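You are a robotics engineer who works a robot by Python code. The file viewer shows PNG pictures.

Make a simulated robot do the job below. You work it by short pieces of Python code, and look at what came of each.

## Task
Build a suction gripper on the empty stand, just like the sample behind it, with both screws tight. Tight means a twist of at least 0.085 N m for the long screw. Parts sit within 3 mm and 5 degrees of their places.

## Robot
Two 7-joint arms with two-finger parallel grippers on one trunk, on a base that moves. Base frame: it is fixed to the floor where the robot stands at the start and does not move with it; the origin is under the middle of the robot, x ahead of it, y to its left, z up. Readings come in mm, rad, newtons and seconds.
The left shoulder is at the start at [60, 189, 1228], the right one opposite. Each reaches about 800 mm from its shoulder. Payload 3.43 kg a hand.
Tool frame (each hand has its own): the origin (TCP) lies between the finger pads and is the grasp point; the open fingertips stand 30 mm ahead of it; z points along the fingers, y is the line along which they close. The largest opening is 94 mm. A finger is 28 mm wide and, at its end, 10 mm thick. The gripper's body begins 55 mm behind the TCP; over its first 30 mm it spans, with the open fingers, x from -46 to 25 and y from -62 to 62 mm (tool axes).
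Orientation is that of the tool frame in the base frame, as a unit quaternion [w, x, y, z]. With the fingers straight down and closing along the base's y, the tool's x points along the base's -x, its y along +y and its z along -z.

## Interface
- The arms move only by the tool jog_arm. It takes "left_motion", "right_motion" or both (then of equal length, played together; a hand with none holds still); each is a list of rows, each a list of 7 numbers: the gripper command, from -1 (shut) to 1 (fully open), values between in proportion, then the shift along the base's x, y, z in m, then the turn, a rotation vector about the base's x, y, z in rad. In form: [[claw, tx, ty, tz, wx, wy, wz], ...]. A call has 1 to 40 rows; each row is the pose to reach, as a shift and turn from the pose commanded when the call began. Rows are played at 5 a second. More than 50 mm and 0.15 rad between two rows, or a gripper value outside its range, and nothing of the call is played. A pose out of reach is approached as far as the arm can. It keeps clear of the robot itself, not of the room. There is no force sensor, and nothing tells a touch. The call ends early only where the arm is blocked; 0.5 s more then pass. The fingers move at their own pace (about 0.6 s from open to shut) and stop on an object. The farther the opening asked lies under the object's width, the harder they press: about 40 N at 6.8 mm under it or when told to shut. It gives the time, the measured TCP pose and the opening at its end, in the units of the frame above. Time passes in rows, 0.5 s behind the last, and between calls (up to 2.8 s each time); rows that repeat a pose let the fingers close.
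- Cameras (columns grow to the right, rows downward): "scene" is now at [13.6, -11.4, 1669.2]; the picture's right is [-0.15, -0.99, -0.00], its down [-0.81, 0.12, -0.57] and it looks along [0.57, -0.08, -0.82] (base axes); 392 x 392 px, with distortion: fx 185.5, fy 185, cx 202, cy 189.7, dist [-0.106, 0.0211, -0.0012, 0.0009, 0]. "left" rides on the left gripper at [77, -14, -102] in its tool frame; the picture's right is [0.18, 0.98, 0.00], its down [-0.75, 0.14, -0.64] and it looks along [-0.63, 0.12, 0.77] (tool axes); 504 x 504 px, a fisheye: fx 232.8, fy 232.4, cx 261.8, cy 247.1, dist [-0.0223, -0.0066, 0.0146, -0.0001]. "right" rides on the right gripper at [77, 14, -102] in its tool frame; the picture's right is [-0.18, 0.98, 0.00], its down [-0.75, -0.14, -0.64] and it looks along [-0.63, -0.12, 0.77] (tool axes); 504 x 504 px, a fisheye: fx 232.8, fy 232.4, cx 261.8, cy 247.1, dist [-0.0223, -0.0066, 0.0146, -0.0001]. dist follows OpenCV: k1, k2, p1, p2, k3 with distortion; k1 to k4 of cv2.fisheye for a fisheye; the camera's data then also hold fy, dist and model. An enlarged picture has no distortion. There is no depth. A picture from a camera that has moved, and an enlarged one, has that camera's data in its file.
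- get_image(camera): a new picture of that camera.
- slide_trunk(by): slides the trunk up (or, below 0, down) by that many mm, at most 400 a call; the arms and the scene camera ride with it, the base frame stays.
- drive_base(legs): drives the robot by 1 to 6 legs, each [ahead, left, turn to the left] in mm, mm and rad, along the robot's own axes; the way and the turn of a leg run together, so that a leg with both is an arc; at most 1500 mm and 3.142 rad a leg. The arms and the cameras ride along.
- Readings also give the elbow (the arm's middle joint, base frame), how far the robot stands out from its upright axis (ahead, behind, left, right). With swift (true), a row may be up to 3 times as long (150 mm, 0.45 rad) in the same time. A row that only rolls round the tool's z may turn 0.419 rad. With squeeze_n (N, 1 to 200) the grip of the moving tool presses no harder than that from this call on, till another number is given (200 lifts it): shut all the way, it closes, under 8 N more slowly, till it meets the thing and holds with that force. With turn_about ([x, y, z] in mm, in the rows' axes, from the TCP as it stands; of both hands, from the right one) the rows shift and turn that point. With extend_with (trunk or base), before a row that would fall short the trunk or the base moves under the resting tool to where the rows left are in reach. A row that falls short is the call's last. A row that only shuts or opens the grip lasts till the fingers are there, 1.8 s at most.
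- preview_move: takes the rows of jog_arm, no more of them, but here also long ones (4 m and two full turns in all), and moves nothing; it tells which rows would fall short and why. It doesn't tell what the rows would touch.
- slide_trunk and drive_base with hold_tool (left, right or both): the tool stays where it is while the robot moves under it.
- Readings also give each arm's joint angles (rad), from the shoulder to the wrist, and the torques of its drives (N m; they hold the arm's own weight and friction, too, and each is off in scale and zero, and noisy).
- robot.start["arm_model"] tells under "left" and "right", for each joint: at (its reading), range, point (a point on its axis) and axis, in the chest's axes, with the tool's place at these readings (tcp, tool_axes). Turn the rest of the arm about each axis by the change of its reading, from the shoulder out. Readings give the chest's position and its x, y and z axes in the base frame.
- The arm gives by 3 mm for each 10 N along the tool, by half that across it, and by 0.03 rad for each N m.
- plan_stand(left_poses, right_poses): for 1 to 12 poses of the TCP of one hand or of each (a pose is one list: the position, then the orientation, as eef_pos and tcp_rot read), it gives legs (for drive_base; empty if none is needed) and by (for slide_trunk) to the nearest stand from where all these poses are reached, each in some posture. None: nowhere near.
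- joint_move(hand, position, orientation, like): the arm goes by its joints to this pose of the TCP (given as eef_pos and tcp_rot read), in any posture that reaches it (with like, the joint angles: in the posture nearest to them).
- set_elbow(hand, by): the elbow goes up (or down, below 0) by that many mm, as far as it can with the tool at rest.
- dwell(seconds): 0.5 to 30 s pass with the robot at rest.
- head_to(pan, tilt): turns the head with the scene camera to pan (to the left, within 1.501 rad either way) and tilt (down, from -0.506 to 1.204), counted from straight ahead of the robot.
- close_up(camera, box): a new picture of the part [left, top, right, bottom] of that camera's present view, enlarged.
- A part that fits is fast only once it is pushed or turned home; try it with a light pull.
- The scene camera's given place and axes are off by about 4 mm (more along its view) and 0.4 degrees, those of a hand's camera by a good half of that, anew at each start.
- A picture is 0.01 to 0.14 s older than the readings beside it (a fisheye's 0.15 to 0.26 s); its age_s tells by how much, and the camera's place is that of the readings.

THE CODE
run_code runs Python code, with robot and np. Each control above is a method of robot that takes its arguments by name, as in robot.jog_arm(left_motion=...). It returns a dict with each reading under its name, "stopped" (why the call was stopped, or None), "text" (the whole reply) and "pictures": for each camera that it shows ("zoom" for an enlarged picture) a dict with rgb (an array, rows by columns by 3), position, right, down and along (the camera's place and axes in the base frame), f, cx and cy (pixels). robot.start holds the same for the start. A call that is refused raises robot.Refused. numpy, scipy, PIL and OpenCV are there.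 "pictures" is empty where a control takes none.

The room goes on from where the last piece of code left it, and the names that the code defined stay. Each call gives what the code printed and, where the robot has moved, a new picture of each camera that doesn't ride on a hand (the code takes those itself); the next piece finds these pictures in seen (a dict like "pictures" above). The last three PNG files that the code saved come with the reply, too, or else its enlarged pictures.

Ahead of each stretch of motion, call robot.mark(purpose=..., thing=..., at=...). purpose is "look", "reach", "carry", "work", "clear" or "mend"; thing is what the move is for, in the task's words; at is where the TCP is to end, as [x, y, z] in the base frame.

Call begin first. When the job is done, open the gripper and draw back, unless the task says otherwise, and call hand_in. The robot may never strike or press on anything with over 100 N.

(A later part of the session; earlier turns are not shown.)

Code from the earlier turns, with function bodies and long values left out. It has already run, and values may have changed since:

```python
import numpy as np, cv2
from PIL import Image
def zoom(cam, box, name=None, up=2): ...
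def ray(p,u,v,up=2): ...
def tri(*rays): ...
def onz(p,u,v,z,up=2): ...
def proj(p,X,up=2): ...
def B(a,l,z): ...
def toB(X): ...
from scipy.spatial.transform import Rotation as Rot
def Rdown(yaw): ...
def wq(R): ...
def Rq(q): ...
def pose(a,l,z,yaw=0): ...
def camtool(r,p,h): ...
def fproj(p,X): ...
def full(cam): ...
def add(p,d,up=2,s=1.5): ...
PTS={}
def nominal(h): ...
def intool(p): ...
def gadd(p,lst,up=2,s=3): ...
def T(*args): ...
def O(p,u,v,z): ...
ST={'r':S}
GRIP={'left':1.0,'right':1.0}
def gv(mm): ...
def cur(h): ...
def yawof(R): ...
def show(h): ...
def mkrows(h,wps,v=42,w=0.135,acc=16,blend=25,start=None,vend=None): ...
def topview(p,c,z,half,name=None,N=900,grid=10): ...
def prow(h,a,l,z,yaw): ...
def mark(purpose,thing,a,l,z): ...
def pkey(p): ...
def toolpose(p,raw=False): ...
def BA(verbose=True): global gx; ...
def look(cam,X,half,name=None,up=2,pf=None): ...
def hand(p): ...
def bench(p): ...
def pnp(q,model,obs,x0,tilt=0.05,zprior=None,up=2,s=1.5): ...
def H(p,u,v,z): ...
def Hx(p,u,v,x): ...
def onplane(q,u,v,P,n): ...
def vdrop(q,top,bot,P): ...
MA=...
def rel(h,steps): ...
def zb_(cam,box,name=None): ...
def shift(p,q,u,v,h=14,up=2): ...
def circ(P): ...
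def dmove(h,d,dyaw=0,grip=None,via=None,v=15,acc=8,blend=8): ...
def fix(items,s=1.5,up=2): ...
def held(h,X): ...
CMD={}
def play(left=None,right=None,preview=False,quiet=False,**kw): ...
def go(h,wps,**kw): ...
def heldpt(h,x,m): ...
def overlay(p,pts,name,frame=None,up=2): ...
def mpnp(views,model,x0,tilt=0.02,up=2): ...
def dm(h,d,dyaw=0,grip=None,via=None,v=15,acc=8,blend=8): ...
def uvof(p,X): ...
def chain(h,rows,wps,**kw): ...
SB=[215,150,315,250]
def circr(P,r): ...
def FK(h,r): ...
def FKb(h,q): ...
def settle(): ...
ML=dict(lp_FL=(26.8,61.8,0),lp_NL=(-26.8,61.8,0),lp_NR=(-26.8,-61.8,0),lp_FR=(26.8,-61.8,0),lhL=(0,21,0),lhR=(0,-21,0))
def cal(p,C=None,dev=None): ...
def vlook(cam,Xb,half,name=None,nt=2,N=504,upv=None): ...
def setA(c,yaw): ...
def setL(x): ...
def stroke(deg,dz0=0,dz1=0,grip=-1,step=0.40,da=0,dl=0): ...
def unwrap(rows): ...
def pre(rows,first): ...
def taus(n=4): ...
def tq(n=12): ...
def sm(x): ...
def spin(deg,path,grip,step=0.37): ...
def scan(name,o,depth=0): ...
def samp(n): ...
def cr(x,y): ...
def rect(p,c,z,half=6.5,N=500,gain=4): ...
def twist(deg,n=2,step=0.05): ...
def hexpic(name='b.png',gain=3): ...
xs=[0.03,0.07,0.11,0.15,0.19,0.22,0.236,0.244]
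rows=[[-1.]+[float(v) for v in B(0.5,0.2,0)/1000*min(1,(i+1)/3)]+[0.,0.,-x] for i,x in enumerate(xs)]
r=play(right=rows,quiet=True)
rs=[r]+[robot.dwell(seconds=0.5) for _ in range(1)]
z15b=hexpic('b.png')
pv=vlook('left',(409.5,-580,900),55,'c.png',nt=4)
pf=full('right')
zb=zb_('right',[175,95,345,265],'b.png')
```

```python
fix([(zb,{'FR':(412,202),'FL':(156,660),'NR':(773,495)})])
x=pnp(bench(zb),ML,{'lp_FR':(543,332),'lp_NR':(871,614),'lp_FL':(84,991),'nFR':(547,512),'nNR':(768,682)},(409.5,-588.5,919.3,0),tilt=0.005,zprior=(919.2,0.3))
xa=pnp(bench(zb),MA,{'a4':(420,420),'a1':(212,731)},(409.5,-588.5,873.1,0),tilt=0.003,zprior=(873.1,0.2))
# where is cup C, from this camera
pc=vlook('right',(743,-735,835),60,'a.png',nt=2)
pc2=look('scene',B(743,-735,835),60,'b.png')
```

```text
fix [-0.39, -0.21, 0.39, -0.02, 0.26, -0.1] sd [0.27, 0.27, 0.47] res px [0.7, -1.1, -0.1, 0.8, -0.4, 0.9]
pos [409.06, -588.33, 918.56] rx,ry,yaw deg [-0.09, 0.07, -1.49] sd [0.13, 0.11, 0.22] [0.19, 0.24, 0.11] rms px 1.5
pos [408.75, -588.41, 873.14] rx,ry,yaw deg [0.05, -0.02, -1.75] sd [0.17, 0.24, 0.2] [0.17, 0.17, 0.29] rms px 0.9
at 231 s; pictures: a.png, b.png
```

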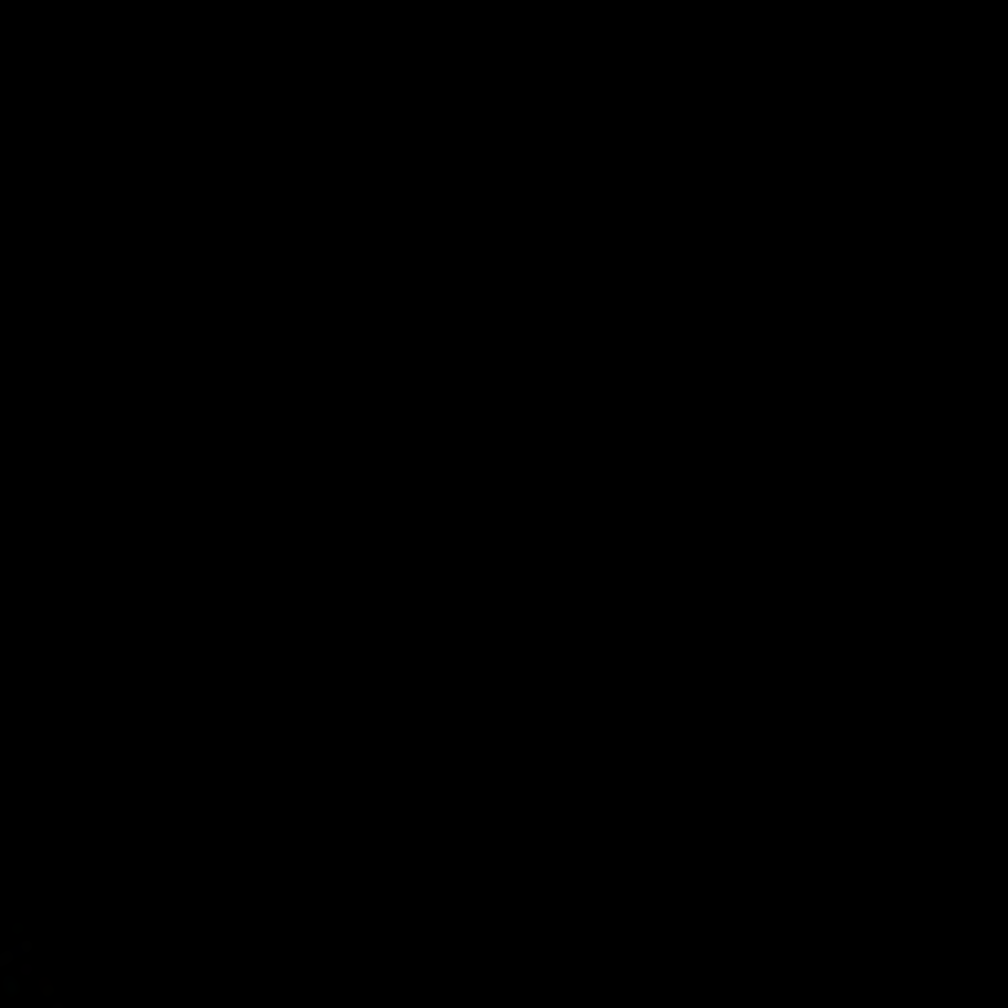

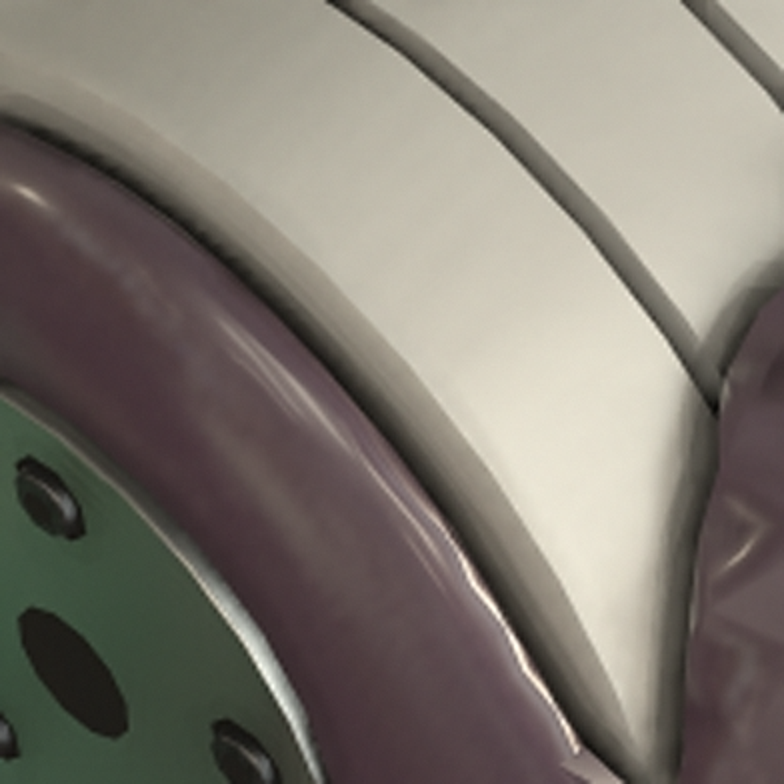

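```python
cb=zb_('left',SB,'a.png')
P,_=cur('left'); c=toB(P)
cb2=vlook('right',(c[0],c[1],c[2]-25),30,'b.png',nt=2)
cb3=look('scene',B(c[0],c[1],c[2]-25),40,'c.png')
```

```text
at 231 s; pictures: a.png, b.png, c.png
```

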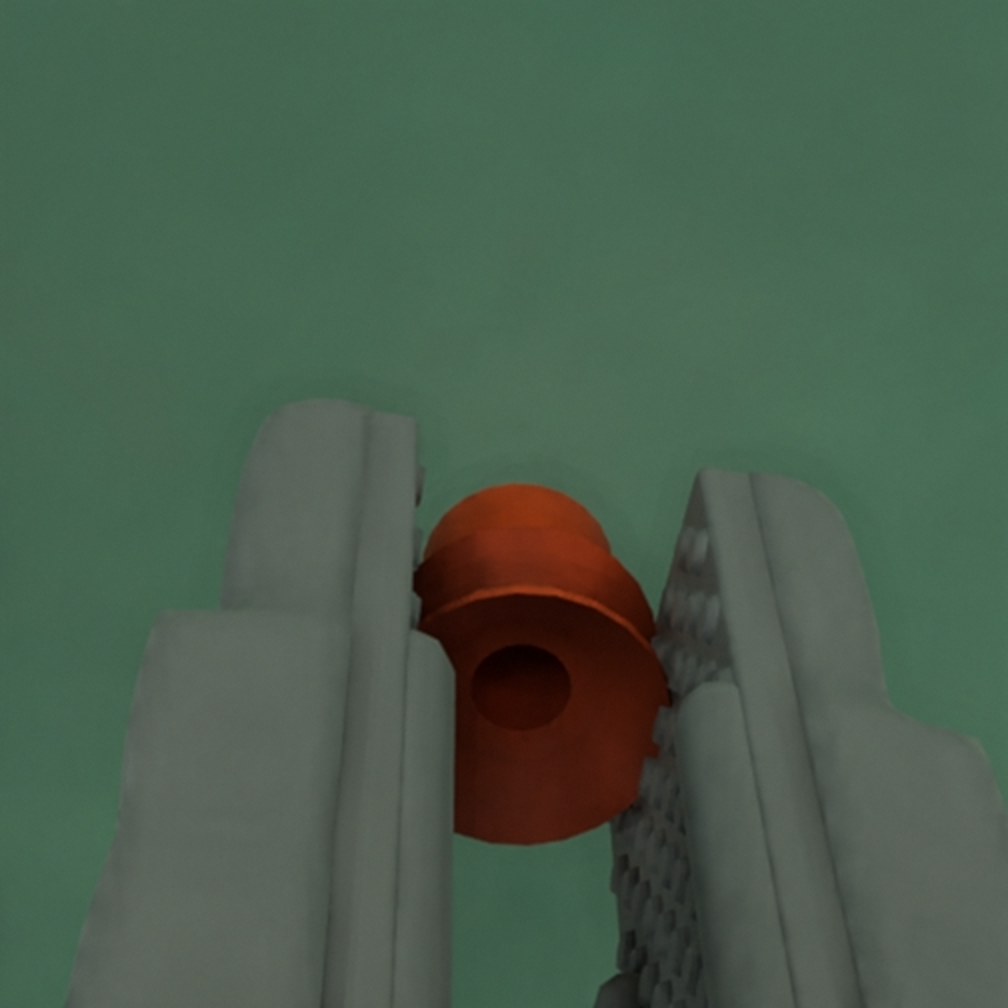

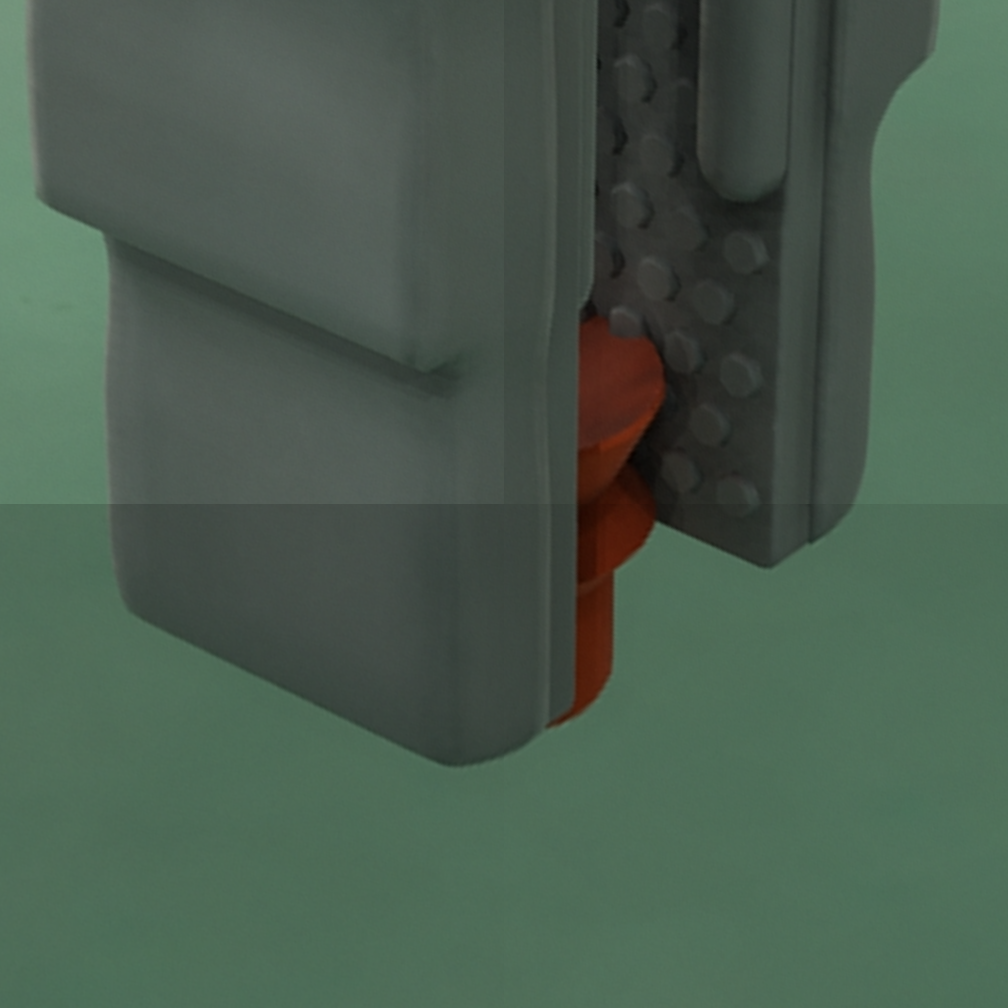

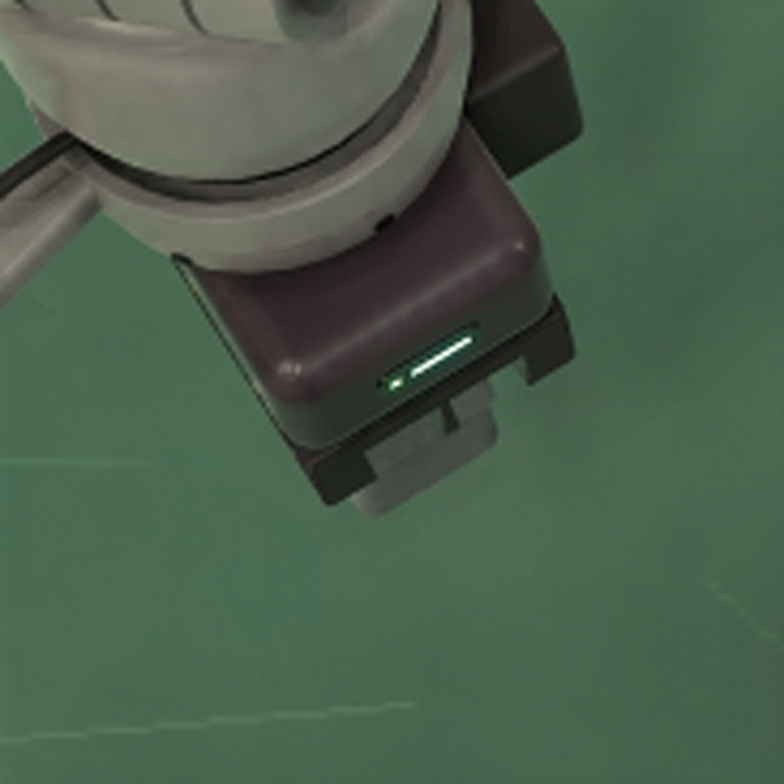

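```python
rim=[(440,608),(520,591),(590,605),(640,641),(668,700),(630,805),(580,835),(520,844),(455,832)]
foot=[(430,535),(460,500),(520,484),(575,502),(605,540)]
for z in (-16,-17,-18): print('rim',z,circ([H(cb,u,v,z) for u,v in rim]))
for z in (-38,-39,-40,-41): print('foot',z,circ([H(cb,u,v,z) for u,v in foot]),circr([H(cb,u,v,z) for u,v in foot],6.5))
for z in (-21,-22,-23): print('hole',z,H(cb,521,687,z))
p0=toB(CMD['right'][0]); print(p0,np.degrees(yawof(CMD['right'][1])), toB(CMD['left'][0]))
```

```text
rim -16 [-0.62, -0.39, 9.83, 0.1]
rim -17 [0.02, -0.25, 9.92, 0.1]
rim -18 [0.66, -0.11, 10.0, 0.1]
foot -38 [0.31, -0.09, 6.88, 0.03] [-0.18, -0.16, 0.14]
foot -39 [0.86, 0.04, 6.93, 0.03] [0.3, -0.05, 0.16]
foot -40 [1.4, 0.16, 6.98, 0.03] [0.78, 0.06, 0.18]
foot -41 [1.94, 0.28, 7.03, 0.03] [1.27, 0.18, 0.2]
hole -21 [ -0.3  -0.1 -21. ]
hole -22 [  0.3   0.  -22. ]
hole -23 [  0.9   0.2 -23. ]
[ 409.2 -609.3  949.1] 136.12642376062533 [ 527.7 -409.9  900.2]
at 231 s; pictures: none, as the robot has not moved
```

```python
def setyaw(rows,deg,f):
    n=len(rows); return [x[:4]+[0.,0.,float(np.radians(deg)*f((i+1)/n))] for i,x in enumerate(rows)]
g0=GRIP['right']; GRIP['right']=gv(15)
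rr=go('right',[((409,-611,975),None,gv(15),9),((430,-660,985),None,gv(15),18),((540,-745,985),None,gv(25)),((715,-750,975),None,gv(36)),((743,-735,900),None,gv(36),25)],v=38,acc=9,blend=30)
GRIP['right']=g0
n=len(rr); print(n)
def prof(t):
    # ease in, steady, ease out by 80 % of the way
    u=np.clip(t/0.85,0,1); e=0.15
    return (u*u/(2*e) if u<e else (1-e-(1-u)**2/(2*e) if u>1-e else u-e/2))/(1-e)
rr=rel('right',[(gv(15),0,0,0)])+setyaw(rr,269,prof)
print(np.round(np.diff([x[6] for x in rr]),2))
ll=go('left',[((515,-425,975),-45,None),((427.2,-538.7,977),-25,None)],v=28,acc=8,blend=35)
ll=[[-1.,0,0,0,0,0,0]]*(len(rr)-len(ll))+ll; print(len(rr),len(ll))
for i in range(0,len(rr),2): print(i,np.round(toB(CMD['right'][0]+np.array(rr[i][1:4])*1000)),round(136+np.degrees(rr[i][6])),np.round(toB(CMD['left'][0]+np.array(ll[i][1:4])*1000)))
play(left=ll,right=rr,preview=True)
```

```text
21
[0.1 0.2 0.3 0.3 0.3 0.3 0.3 0.3 0.3 0.3 0.3 0.3 0.3 0.3 0.3 0.3 0.2 0.
 0.  0.  0. ]
22 22
0 [ 409. -609.  949.] 136 [ 528. -410.  900.]
2 [ 409. -610.  962.] 149 [ 528. -410.  900.]
4 [ 412. -617.  975.] 183 [ 528. -410.  900.]
6 [ 425. -646.  982.] 219 [ 528. -410.  900.]
8 [ 451. -676.  985.] 254 [ 528. -410.  900.]
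10 [ 505. -718.  985.] 290 [ 527. -411.  904.]
12 [ 569. -746.  983.] 325 [ 522. -416.  932.]
14 [ 643. -748.  979.] 360 [ 508. -434.  970.]
16 [ 706. -749.  971.] 394 [ 478. -472.  976.]
18 [ 730. -742.  935.] 405 [ 447. -513.  977.]
20 [ 742. -736.  904.] 405 [ 429. -536.  977.]
22 rows; every row is in reach
at 231 s; pictures: scene
```

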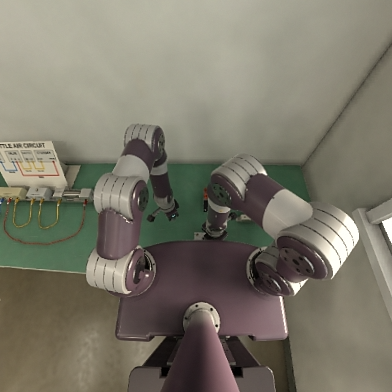

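```python
mark('reach','suction cup (right hand), while the left brings its cup over the far left nipple',743,-735,900)
play(left=ll,right=rr,swift=True); settle(); show('left'); show('right')
lb=zb_('left',[185,105,345,265],'a.png')
rc=zb_('right',[185,105,345,265],'b.png')
sv=vlook('right',(418,-560,925),60,'c.png',nt=2)
```

```text
22 rows, t 231.4 stopped stopped in row 2 (right hand): the arm was blocked; the commanded pose is now the measured one
left TCP(bench) [527.09, -411.21, 899.86] yaw -55.15 tilt mrad [0.7, -0.4] gap 17.3 read [ 525.7 -412.1  900.2] q [-0.155, 0.995, 0.377, 1.929, 0.005, -0.157, -0.827] tau [-0.01, -12.71, -5.46, 0.71, 0.02, -0.04, -0.06]
right TCP(bench) [407.56, -610.48, 949.94] yaw 136.12 tilt mrad [1.2, -4.8] gap 14.8 read [ 407.3 -611.8  949.5] q [-0.7, 0.098, 1.426, 1.613, 2.29, -0.007, 2.332] tau [-0.92, -6.85, -5.73, -0.8, 0.0, -0.12, 0.08]
   meas-cmd [ 99.9 127.5 -77.1] [  -0.3   -0.8 -526.3]
   meas-cmd [-335.4  124.5   49.9] [  -6.1    2.5 1588.1]
left TCP(bench) [527.28, -411.2, 899.74] yaw -55.16 tilt mrad [0.3, -0.4] gap 17.3 read [ 525.9 -412.   900.1] q [-0.155, 0.995, 0.377, 1.929, 0.005, -0.157, -0.827] tau [0.05, -12.61, -5.64, 0.72, 0.0, -0.01, -0.03]
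right TCP(bench) [407.78, -610.58, 949.98] yaw 136.12 tilt mrad [0.7, -4.5] gap 14.8 read [ 407.4 -611.9  949.5] q [-0.698, 0.099, 1.426, 1.613, 2.29, -0.005, 2.33] tau [-1.37, -7.35, -5.71, -0.81, 0.06, -0.18, 0.12]
at 232 s; pictures: scene, a.png, b.png, c.png
```

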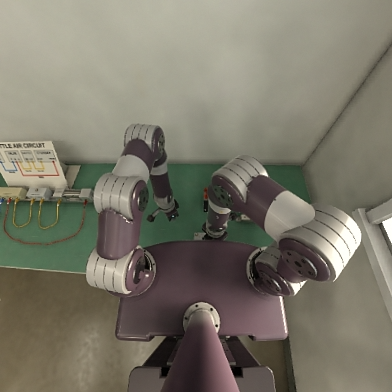

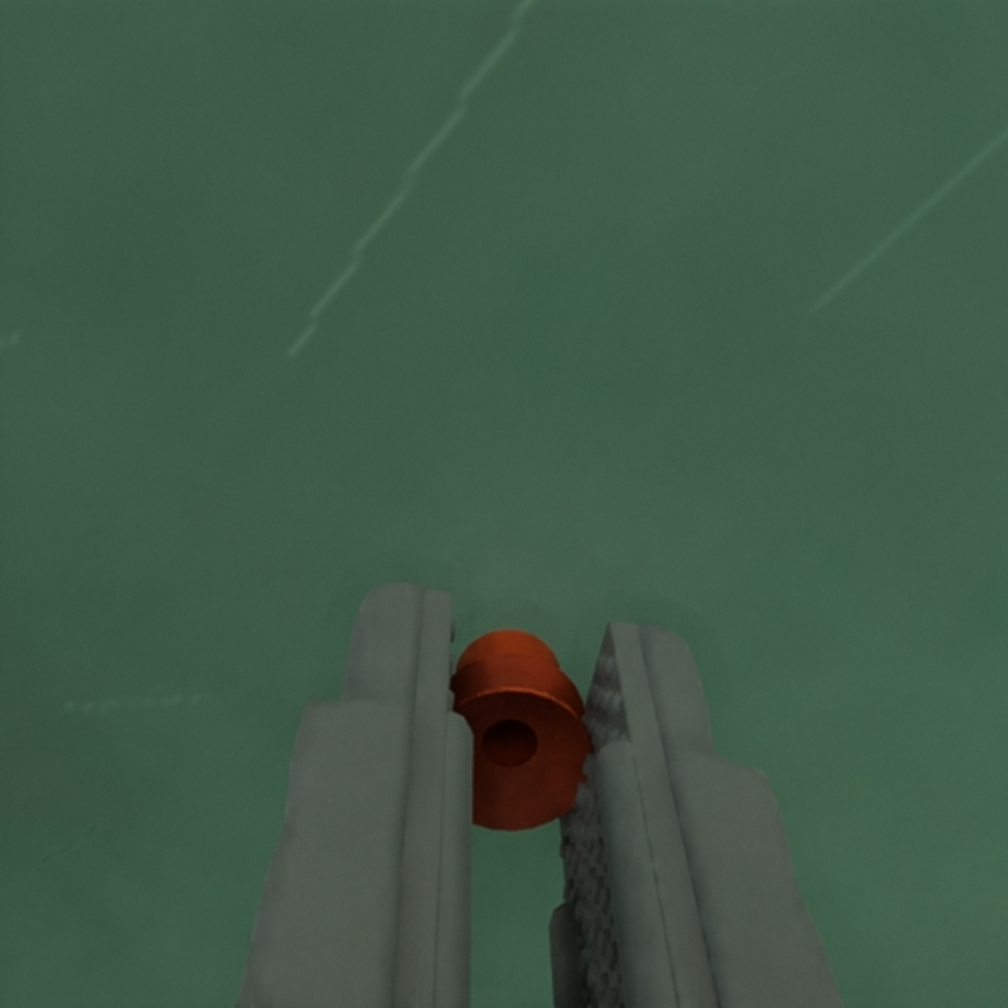

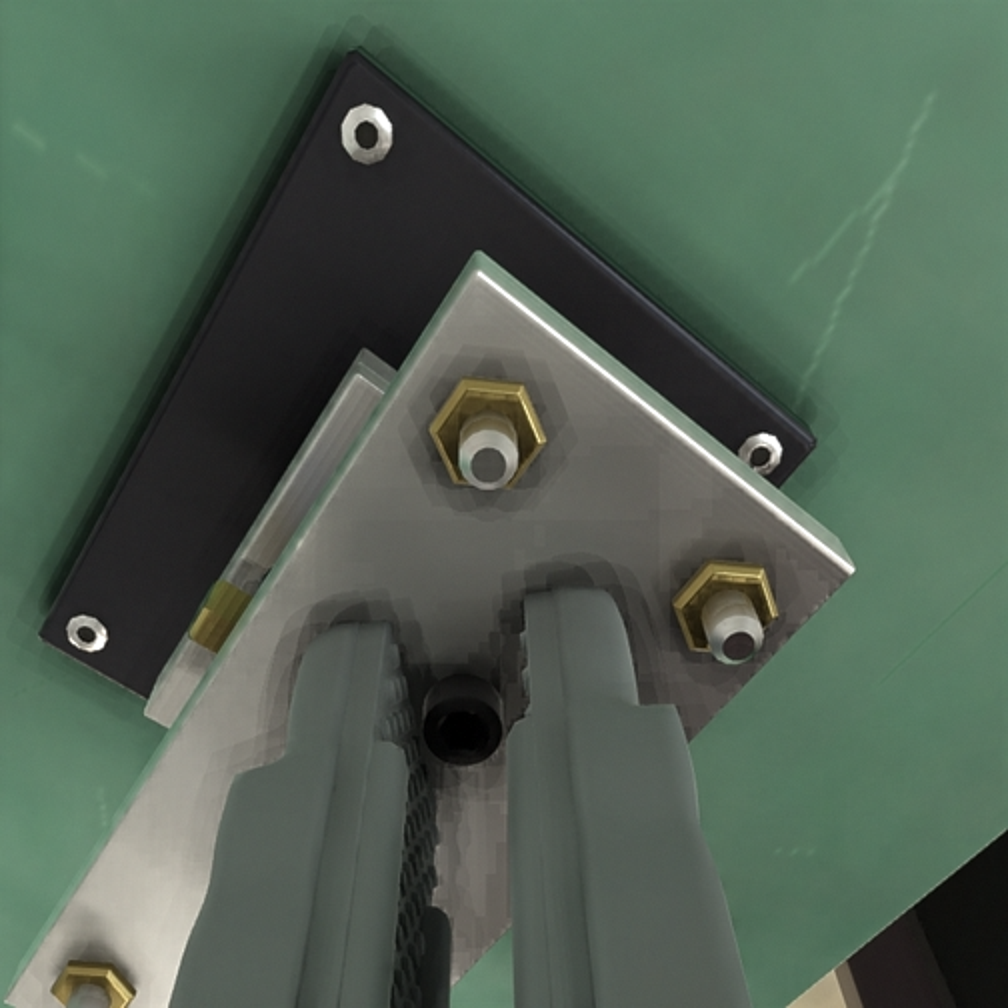

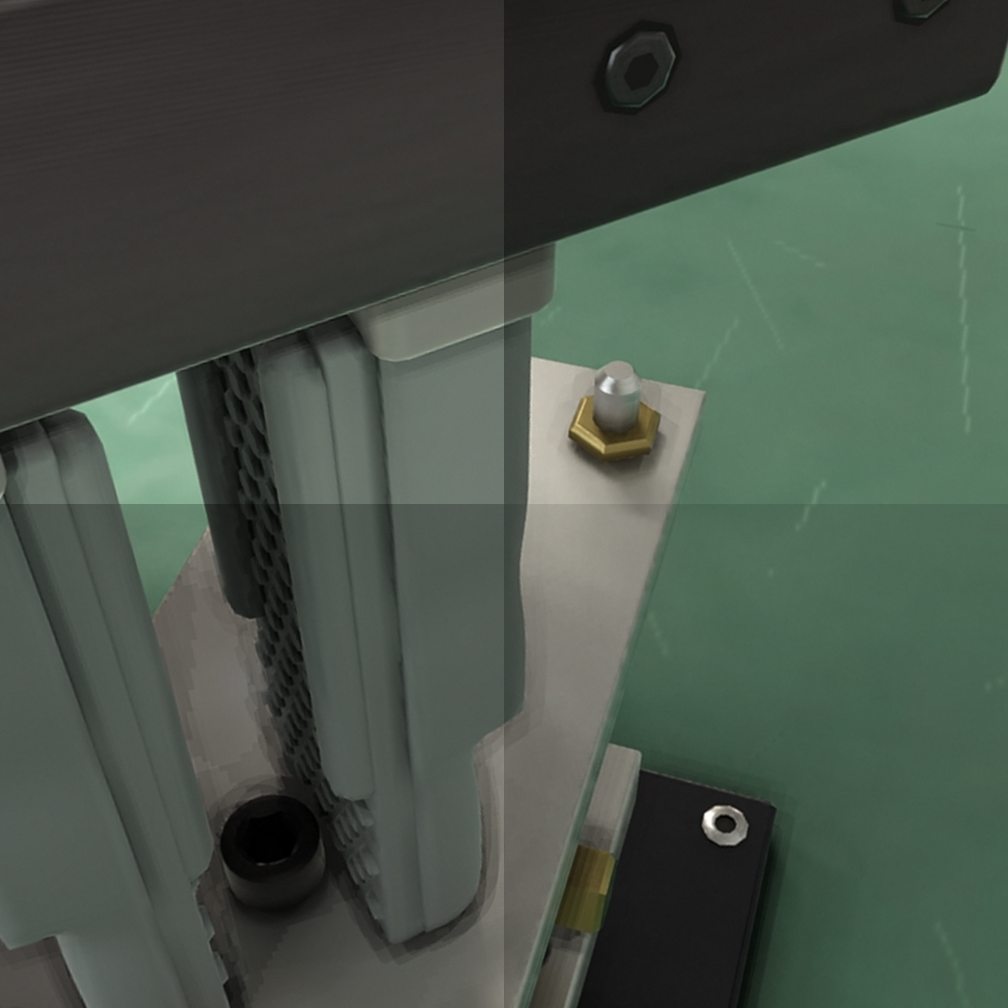

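```python
z16b=look('right',B(408,-610,925.2),8)
hh=H(rc,463,731,-24.7); print(hh)
c=held('right',hh)
Image.fromarray(np.hstack([rect(z15b,(408.7,-608.63),948.31-24.7,N=500,gain=3),rect(z16b,c[:2],c[2],N=500,gain=3)])).save('a.png')
pv=vlook('left',(409.5,-580,900),55,'c.png',nt=4)
print(ST['r']['text'])
print(np.round(rr[:4],4))
```

```text
[ -0.4  -1.6 -24.7]
t: 231.9
left_eef_pos: [648.5, -160.5, 900.1]
left_tcp_rot: [-0.002, 0.268, 0.963, -0.001]
left_finger_gap: 17.3
left_joint angles: [-0.155, 0.995, 0.377, 1.929, 0.005, -0.157, -0.827]
left_joint torques: [0.05, -12.61, -5.64, 0.72, 0.0, -0.01, -0.03]
left_elbow: [656.3, -157.3, 1380.2]
right_eef_pos: [622.3, -391.4, 949.5]
right_tcp_rot: [0.001, 0.985, -0.171, 0.002]
right_finger_gap: 14.8
right_joint angles: [-0.698, 0.099, 1.426, 1.613, 2.29, -0.005, 2.33]
right_joint torques: [-1.37, -7.35, -5.71, -0.81, 0.06, -0.18, 0.12]
right_elbow: [606.5, -421.6, 1424.5]
trunk travel left (down, up): [-867.0, 123.0]
robot x, y, heading: [394.4, -435.8, 0.437]
stands out: [426.0, 263.0, 264.0, 281.0]
chest position: [399.1, -434.8, 1294.2]
chest axes: [[0.9061, 0.4231, -0.0013], [-0.4231, 0.9061, -0.0003], [0.0011, 0.0008, 1.0]]
head pan, tilt: [-0.002, 1.051]
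[[-0.7  0.   0.   0.   0.   0.   0. ]
 [-0.7  0.  -0.   0.   0.   0.   0.1]
 [-0.7  0.  -0.   0.   0.   0.   0.2]
 [-0.7  0.  -0.   0.   0.   0.   0.5]]
at 232 s; pictures: a.png, c.png
```

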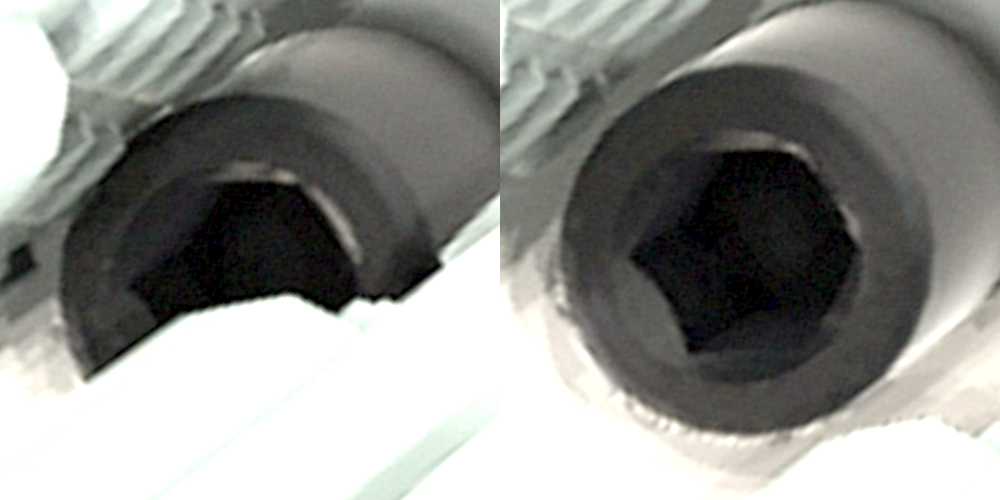

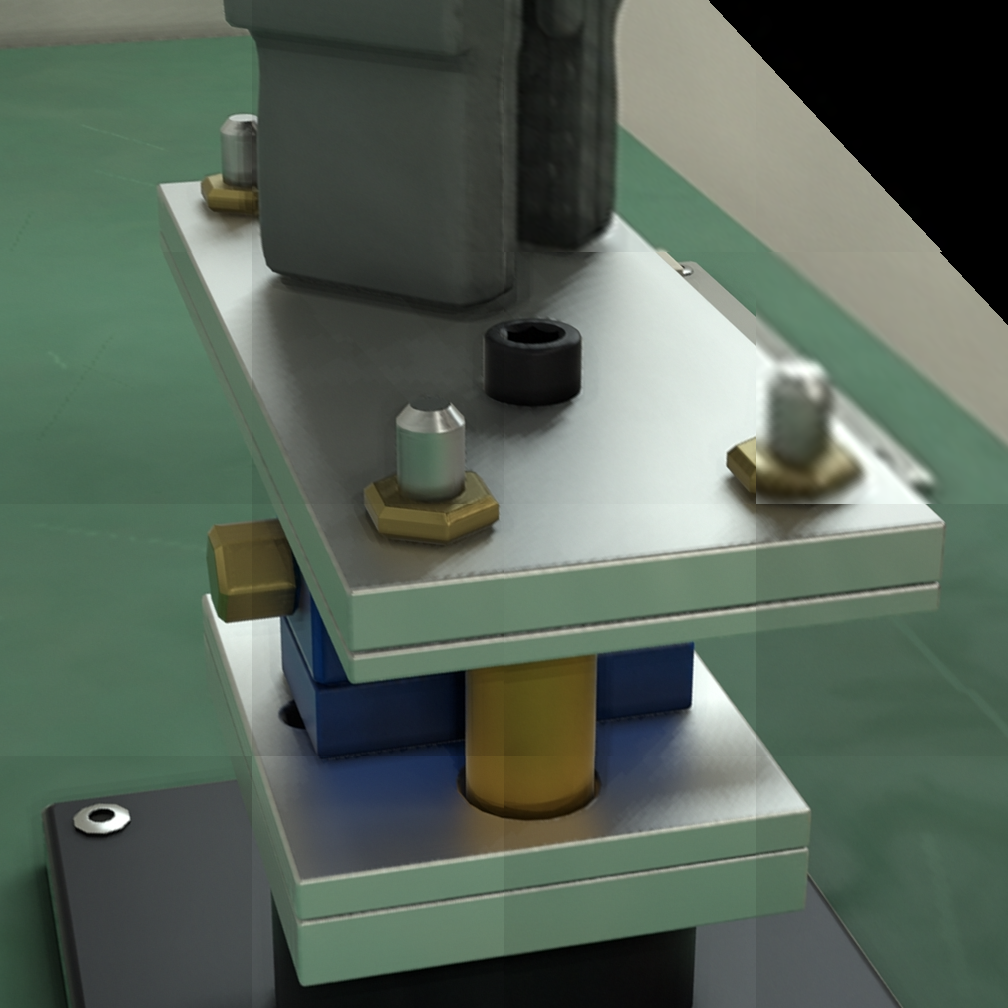

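```python
fix([(pv,{'FR':(102,817)})])
x=pnp(bench(pv),ML,{'lp_FL':(352,589),'lp_NL':(943,522),'lp_FR':(160,184),'nFL':(430,404),'nFR':(242,119)},(409.5,-588.5,919.3,0),tilt=0.005,zprior=(919.2,0.2))
fix([(rc,{'FR':(366,133),'FL':(87,634),'NR':(760,453)})])
x=pnp(bench(rc),ML,{'lp_FR':(480,271),'lp_NR':(854,571),'nFR':(488,465),'nNR':(738,646),'lp_FL':(7,1003)},(409.5,-588.5,919.3,0),tilt=0.005,zprior=(919.2,0.3))
setL(x); nFL=toB(PTS['LnFL']); print(nFL)
GRIP['right']=gv(15)
rr=go('right',[((408,-611,975),None,gv(15),9),((430,-660,985),None,gv(15),18),((540,-745,985),None,gv(25)),((715,-750,975),None,gv(36)),((743,-735,900),None,gv(36),25)],v=38,acc=9,blend=30)
rr=setyaw(rr,269,prof)
ll=go('left',[((515,-425,975),-45,None),((nFL[0],nFL[1],976),-25,None)],v=28,acc=8,blend=35)
ll=[[-1.,0,0,0,0,0,0]]*(len(rr)-len(ll))+ll
play(left=ll,right=rr,swift=True); settle(); show('left'); show('right')
lb=zb_('left',[185,105,345,265],'a.png')
rc=zb_('right',[185,105,345,265],'b.png')
sv=vlook('right',(418,-560,925),60,'c.png',nt=2)
```

```text
fix [-0.37, -0.41, 0.42, -0.37, 0.05, -0.28] sd [0.39, 0.6, 0.47] res px [0.3, -0.3]
pos [409.6, -589.0, 918.77] rx,ry,yaw deg [-0.11, -0.08, -0.06] sd [0.12, 0.4, 0.14] [0.09, 0.16, 0.08] rms px 1.5
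fix [-0.23, 0.82, -0.22, 0.21, 0.12, -0.77] sd [0.26, 0.26, 0.45] res px [1.0, 0.1, -0.7, -1.5, -1.0, 1.6]
pos [409.55, -587.95, 918.97] rx,ry,yaw deg [0.14, 0.15, 0.05] sd [0.12, 0.1, 0.21] [0.17, 0.24, 0.1] rms px 1.0
[ 426.5 -537.9  930. ]
21 rows, t 237.5 stopped None
left TCP(bench) [429.83, -531.66, 976.85] yaw -25.65 tilt mrad [-4.4, 1.0] gap 17.3 read [ 428.4 -533.1  976.8] q [-0.724, 0.689, 0.433, 2.194, -0.009, -0.171, 0.269] tau [-0.23, -10.77, -5.5, 0.57, 0.07, 0.05, -0.04]
right TCP(bench) [742.95, -733.48, 898.03] yaw 45.17 tilt mrad [-2.5, -2.5] gap 35.5 read [ 743.5 -734.5  899.1] q [-0.017, 1.449, -0.093, 1.213, -0.003, 0.571, -0.754] tau [-1.4, -15.88, -8.36, -3.64, 0.05, -0.08, 0.13]
   meas-cmd [3.3 6.3 0.9] [  1.    4.4 -11.3]
   meas-cmd [-0.1  1.5 -2. ] [-1.4 -2.3  0.9]
left TCP(bench) [429.9, -531.83, 976.88] yaw -25.67 tilt mrad [-4.0, 1.0] gap 17.3 read [ 428.5 -533.3  976.9] q [-0.724, 0.689, 0.431, 2.192, -0.007, -0.171, 0.267] tau [0.16, -10.73, -5.4, 0.79, 0.01, -0.01, 0.04]
right TCP(bench) [742.93, -733.02, 897.94] yaw 45.17 tilt mrad [-2.5, -2.4] gap 35.5 read [ 743.5 -733.9  899. ] q [-0.017, 1.449, -0.091, 1.213, -0.003, 0.571, -0.754] tau [-0.88, -16.29, -8.51, -3.51, 0.11, -0.11, 0.09]
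at 238 s; pictures: scene, a.png, b.png, c.png
```

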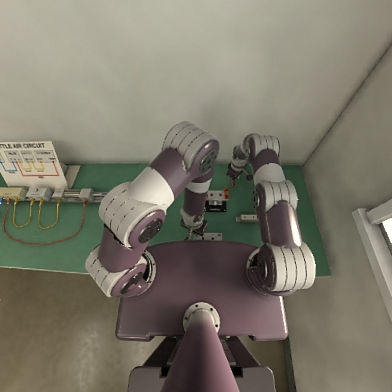

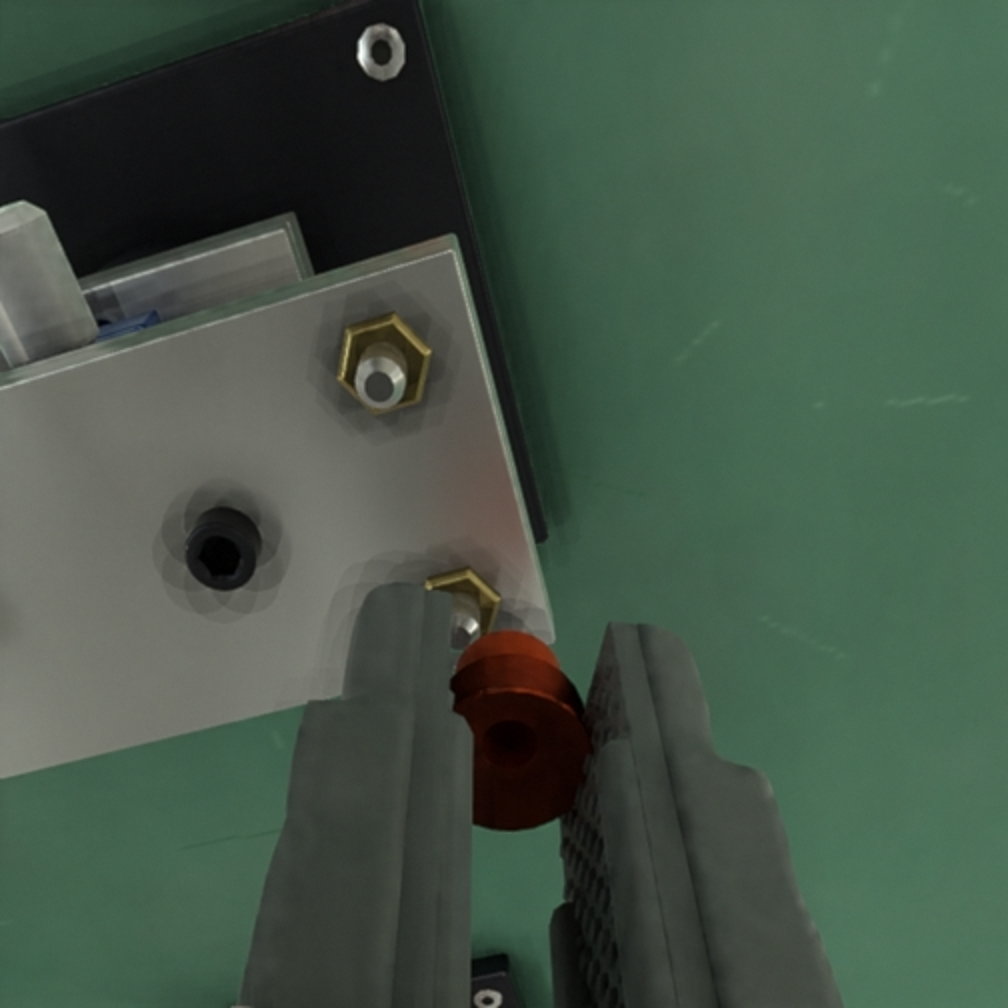

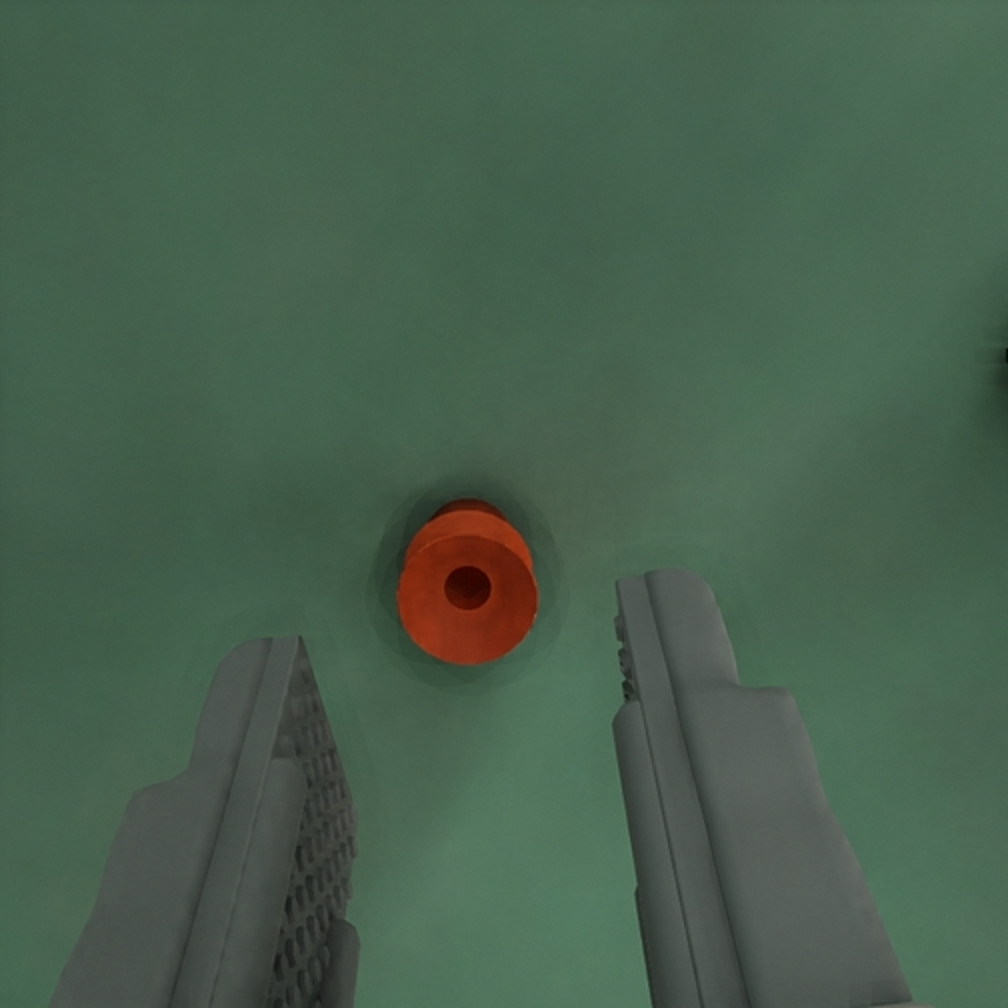

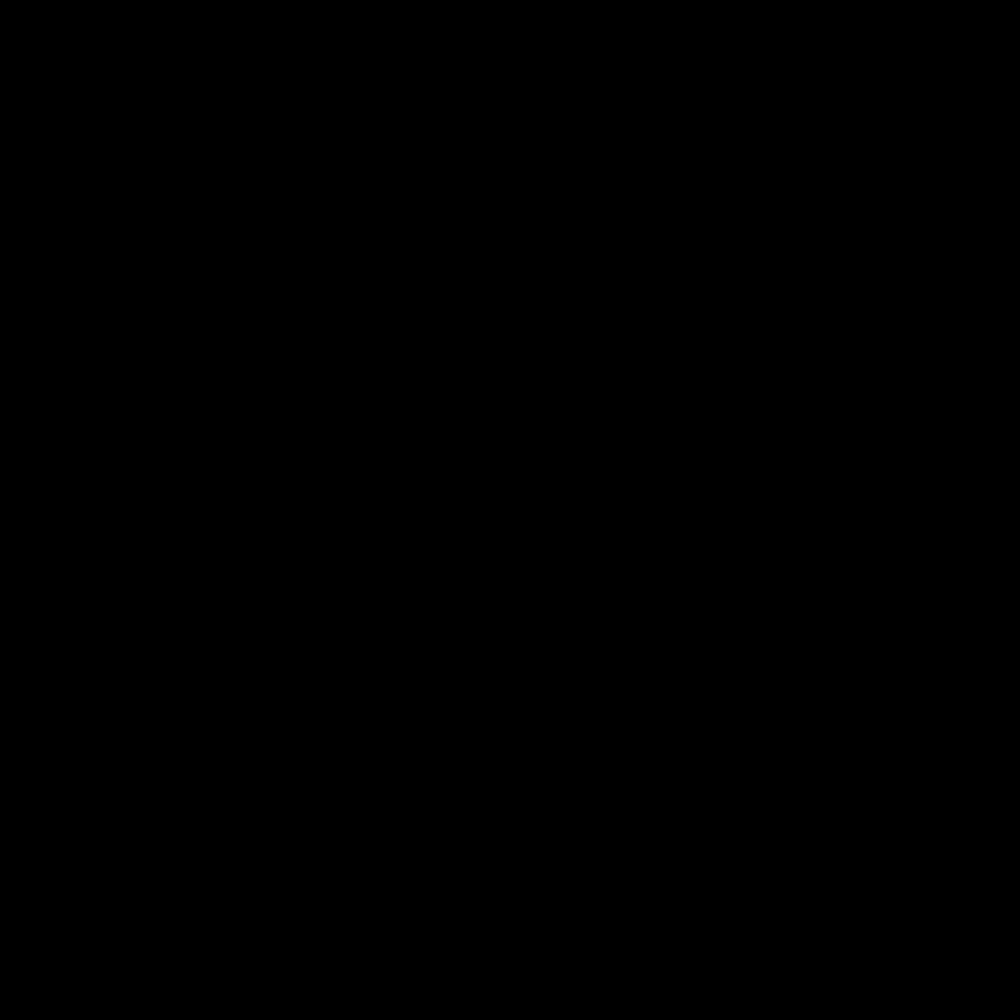

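```python
print(ST['r']['text'])
fix([(lb,{'NL':(381,51)})])
xh=pnp(hand(lb),ML,{'lp_NL':(455,251),'lp_FL':(554,641),'nNL':(380,388)},(-5,-55,-57,25.6),tilt=0.005,zprior=(-57.7,0.6))
xb=pnp(bench(lb),ML,{'lp_NL':(455,251),'lp_FL':(554,641),'nNL':(380,388)},(409.5,-588.5,919.3,0),tilt=0.003,zprior=(919.2,0.3))
print('nFL hand',xh[:3]+Rot.from_rotvec([0,0,xh[5]]).apply(ML['nFL']), H(lb,463,634,-46.6))
rim=[(398,597),(420,552),(467,534),(515,552),(538,598),(520,642),(469,665),(420,645)]
for z in (-53,-54,-55): print('C',z,circ([H(rc,u,v,z) for u,v in rim]))
print(circ([O(rc,u,v,843.5) for u,v in rim]))
play(left=rel('left',[(-1,-3,-6,0),(-1,-3,-6,-5),(-1,-3,-6,-10),(-1,-3,-6,-17)]),preview=True)
```

```text
t: 238.0
left_eef_pos: [609.3, -311.0, 976.9]
left_tcp_rot: [-0.002, 0.014, 1.0, -0.001]
left_finger_gap: 17.3
left_joint angles: [-0.724, 0.689, 0.431, 2.192, -0.007, -0.171, 0.267]
left_joint torques: [0.16, -10.73, -5.4, 0.79, 0.01, -0.01, 0.04]
left_elbow: [621.7, -315.0, 1453.6]
right_eef_pos: [978.9, -365.0, 899.0]
right_tcp_rot: [-0.001, -0.57, 0.821, -0.001]
right_finger_gap: 35.5
right_joint angles: [-0.017, 1.449, -0.091, 1.213, -0.003, 0.571, -0.754]
right_joint torques: [-0.88, -16.29, -8.51, -3.51, 0.11, -0.11, 0.09]
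right_elbow: [820.3, -443.1, 1313.2]
trunk travel left (down, up): [-867.0, 123.0]
robot x, y, heading: [394.4, -435.8, 0.437]
stands out: [609.0, 263.0, 281.0, 256.0]
chest position: [400.7, -435.6, 1294.7]
chest axes: [[0.9061, 0.4231, -0.002], [-0.4231, 0.9061, 0.0006], [0.0021, 0.0003, 1.0]]
head pan, tilt: [-0.002, 1.051]
fix [0.11, -0.14, 0.02, -0.07, -0.06, -0.0] sd [0.3, 0.32, 0.7] res px [-0.1, 0.1]
pos [6.62, -59.2, -58.06] rx,ry,yaw deg [-0.09, 0.05, 25.43] sd [0.32, 0.2, 0.51] [0.26, 0.27, 0.29] rms px 0.7
pos [410.06, -588.17, 919.06] rx,ry,yaw deg [-0.04, 0.06, -0.2] sd [0.32, 0.13, 0.28] [0.17, 0.17, 0.29] rms px 0.9
nFL hand [  0.5  -6.7 -47.1] [ -0.5  -6.2 -46.6]
C -53 [-3.49, -0.66, 9.57, 0.08]
C -54 [-3.01, -0.76, 9.64, 0.08]
C -55 [-2.54, -0.86, 9.7, 0.08]
[741.39, -735.71, 9.66, 0.08]
4 rows; left hand would fall short: row 1 (row 1: the arm would meet the robot's body; short by 4.0 mm and 0.0 rad; another posture of the arm reaches the last pose; with extend_with the robot looks for a place from which the rows are in reach)
at 238 s; pictures: scene
```

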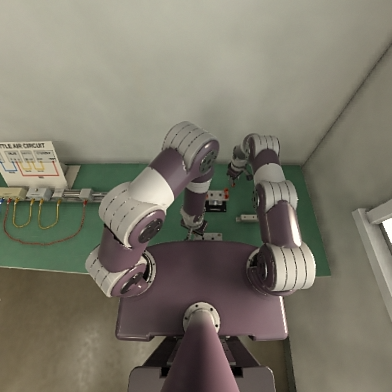

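```python
rc2=look('right',B(741.4,-735.7,836),17,'a.png')
def edge_pts(p,thr=25):
    im=p['rgb'].astype(int); m=((im[...,0]-im[...,1])>thr).astype(np.uint8)
    m=cv2.morphologyEx(m,cv2.MORPH_CLOSE,np.ones((5,5),np.uint8))
    cs,_=cv2.findContours(m,cv2.RETR_EXTERNAL,cv2.CHAIN_APPROX_NONE); return max(cs,key=cv2.contourArea)[:,0,:]
lb2=zb_('left',[240,190,290,240],'b.png')
```

```text
at 238 s; pictures: a.png, b.png
```

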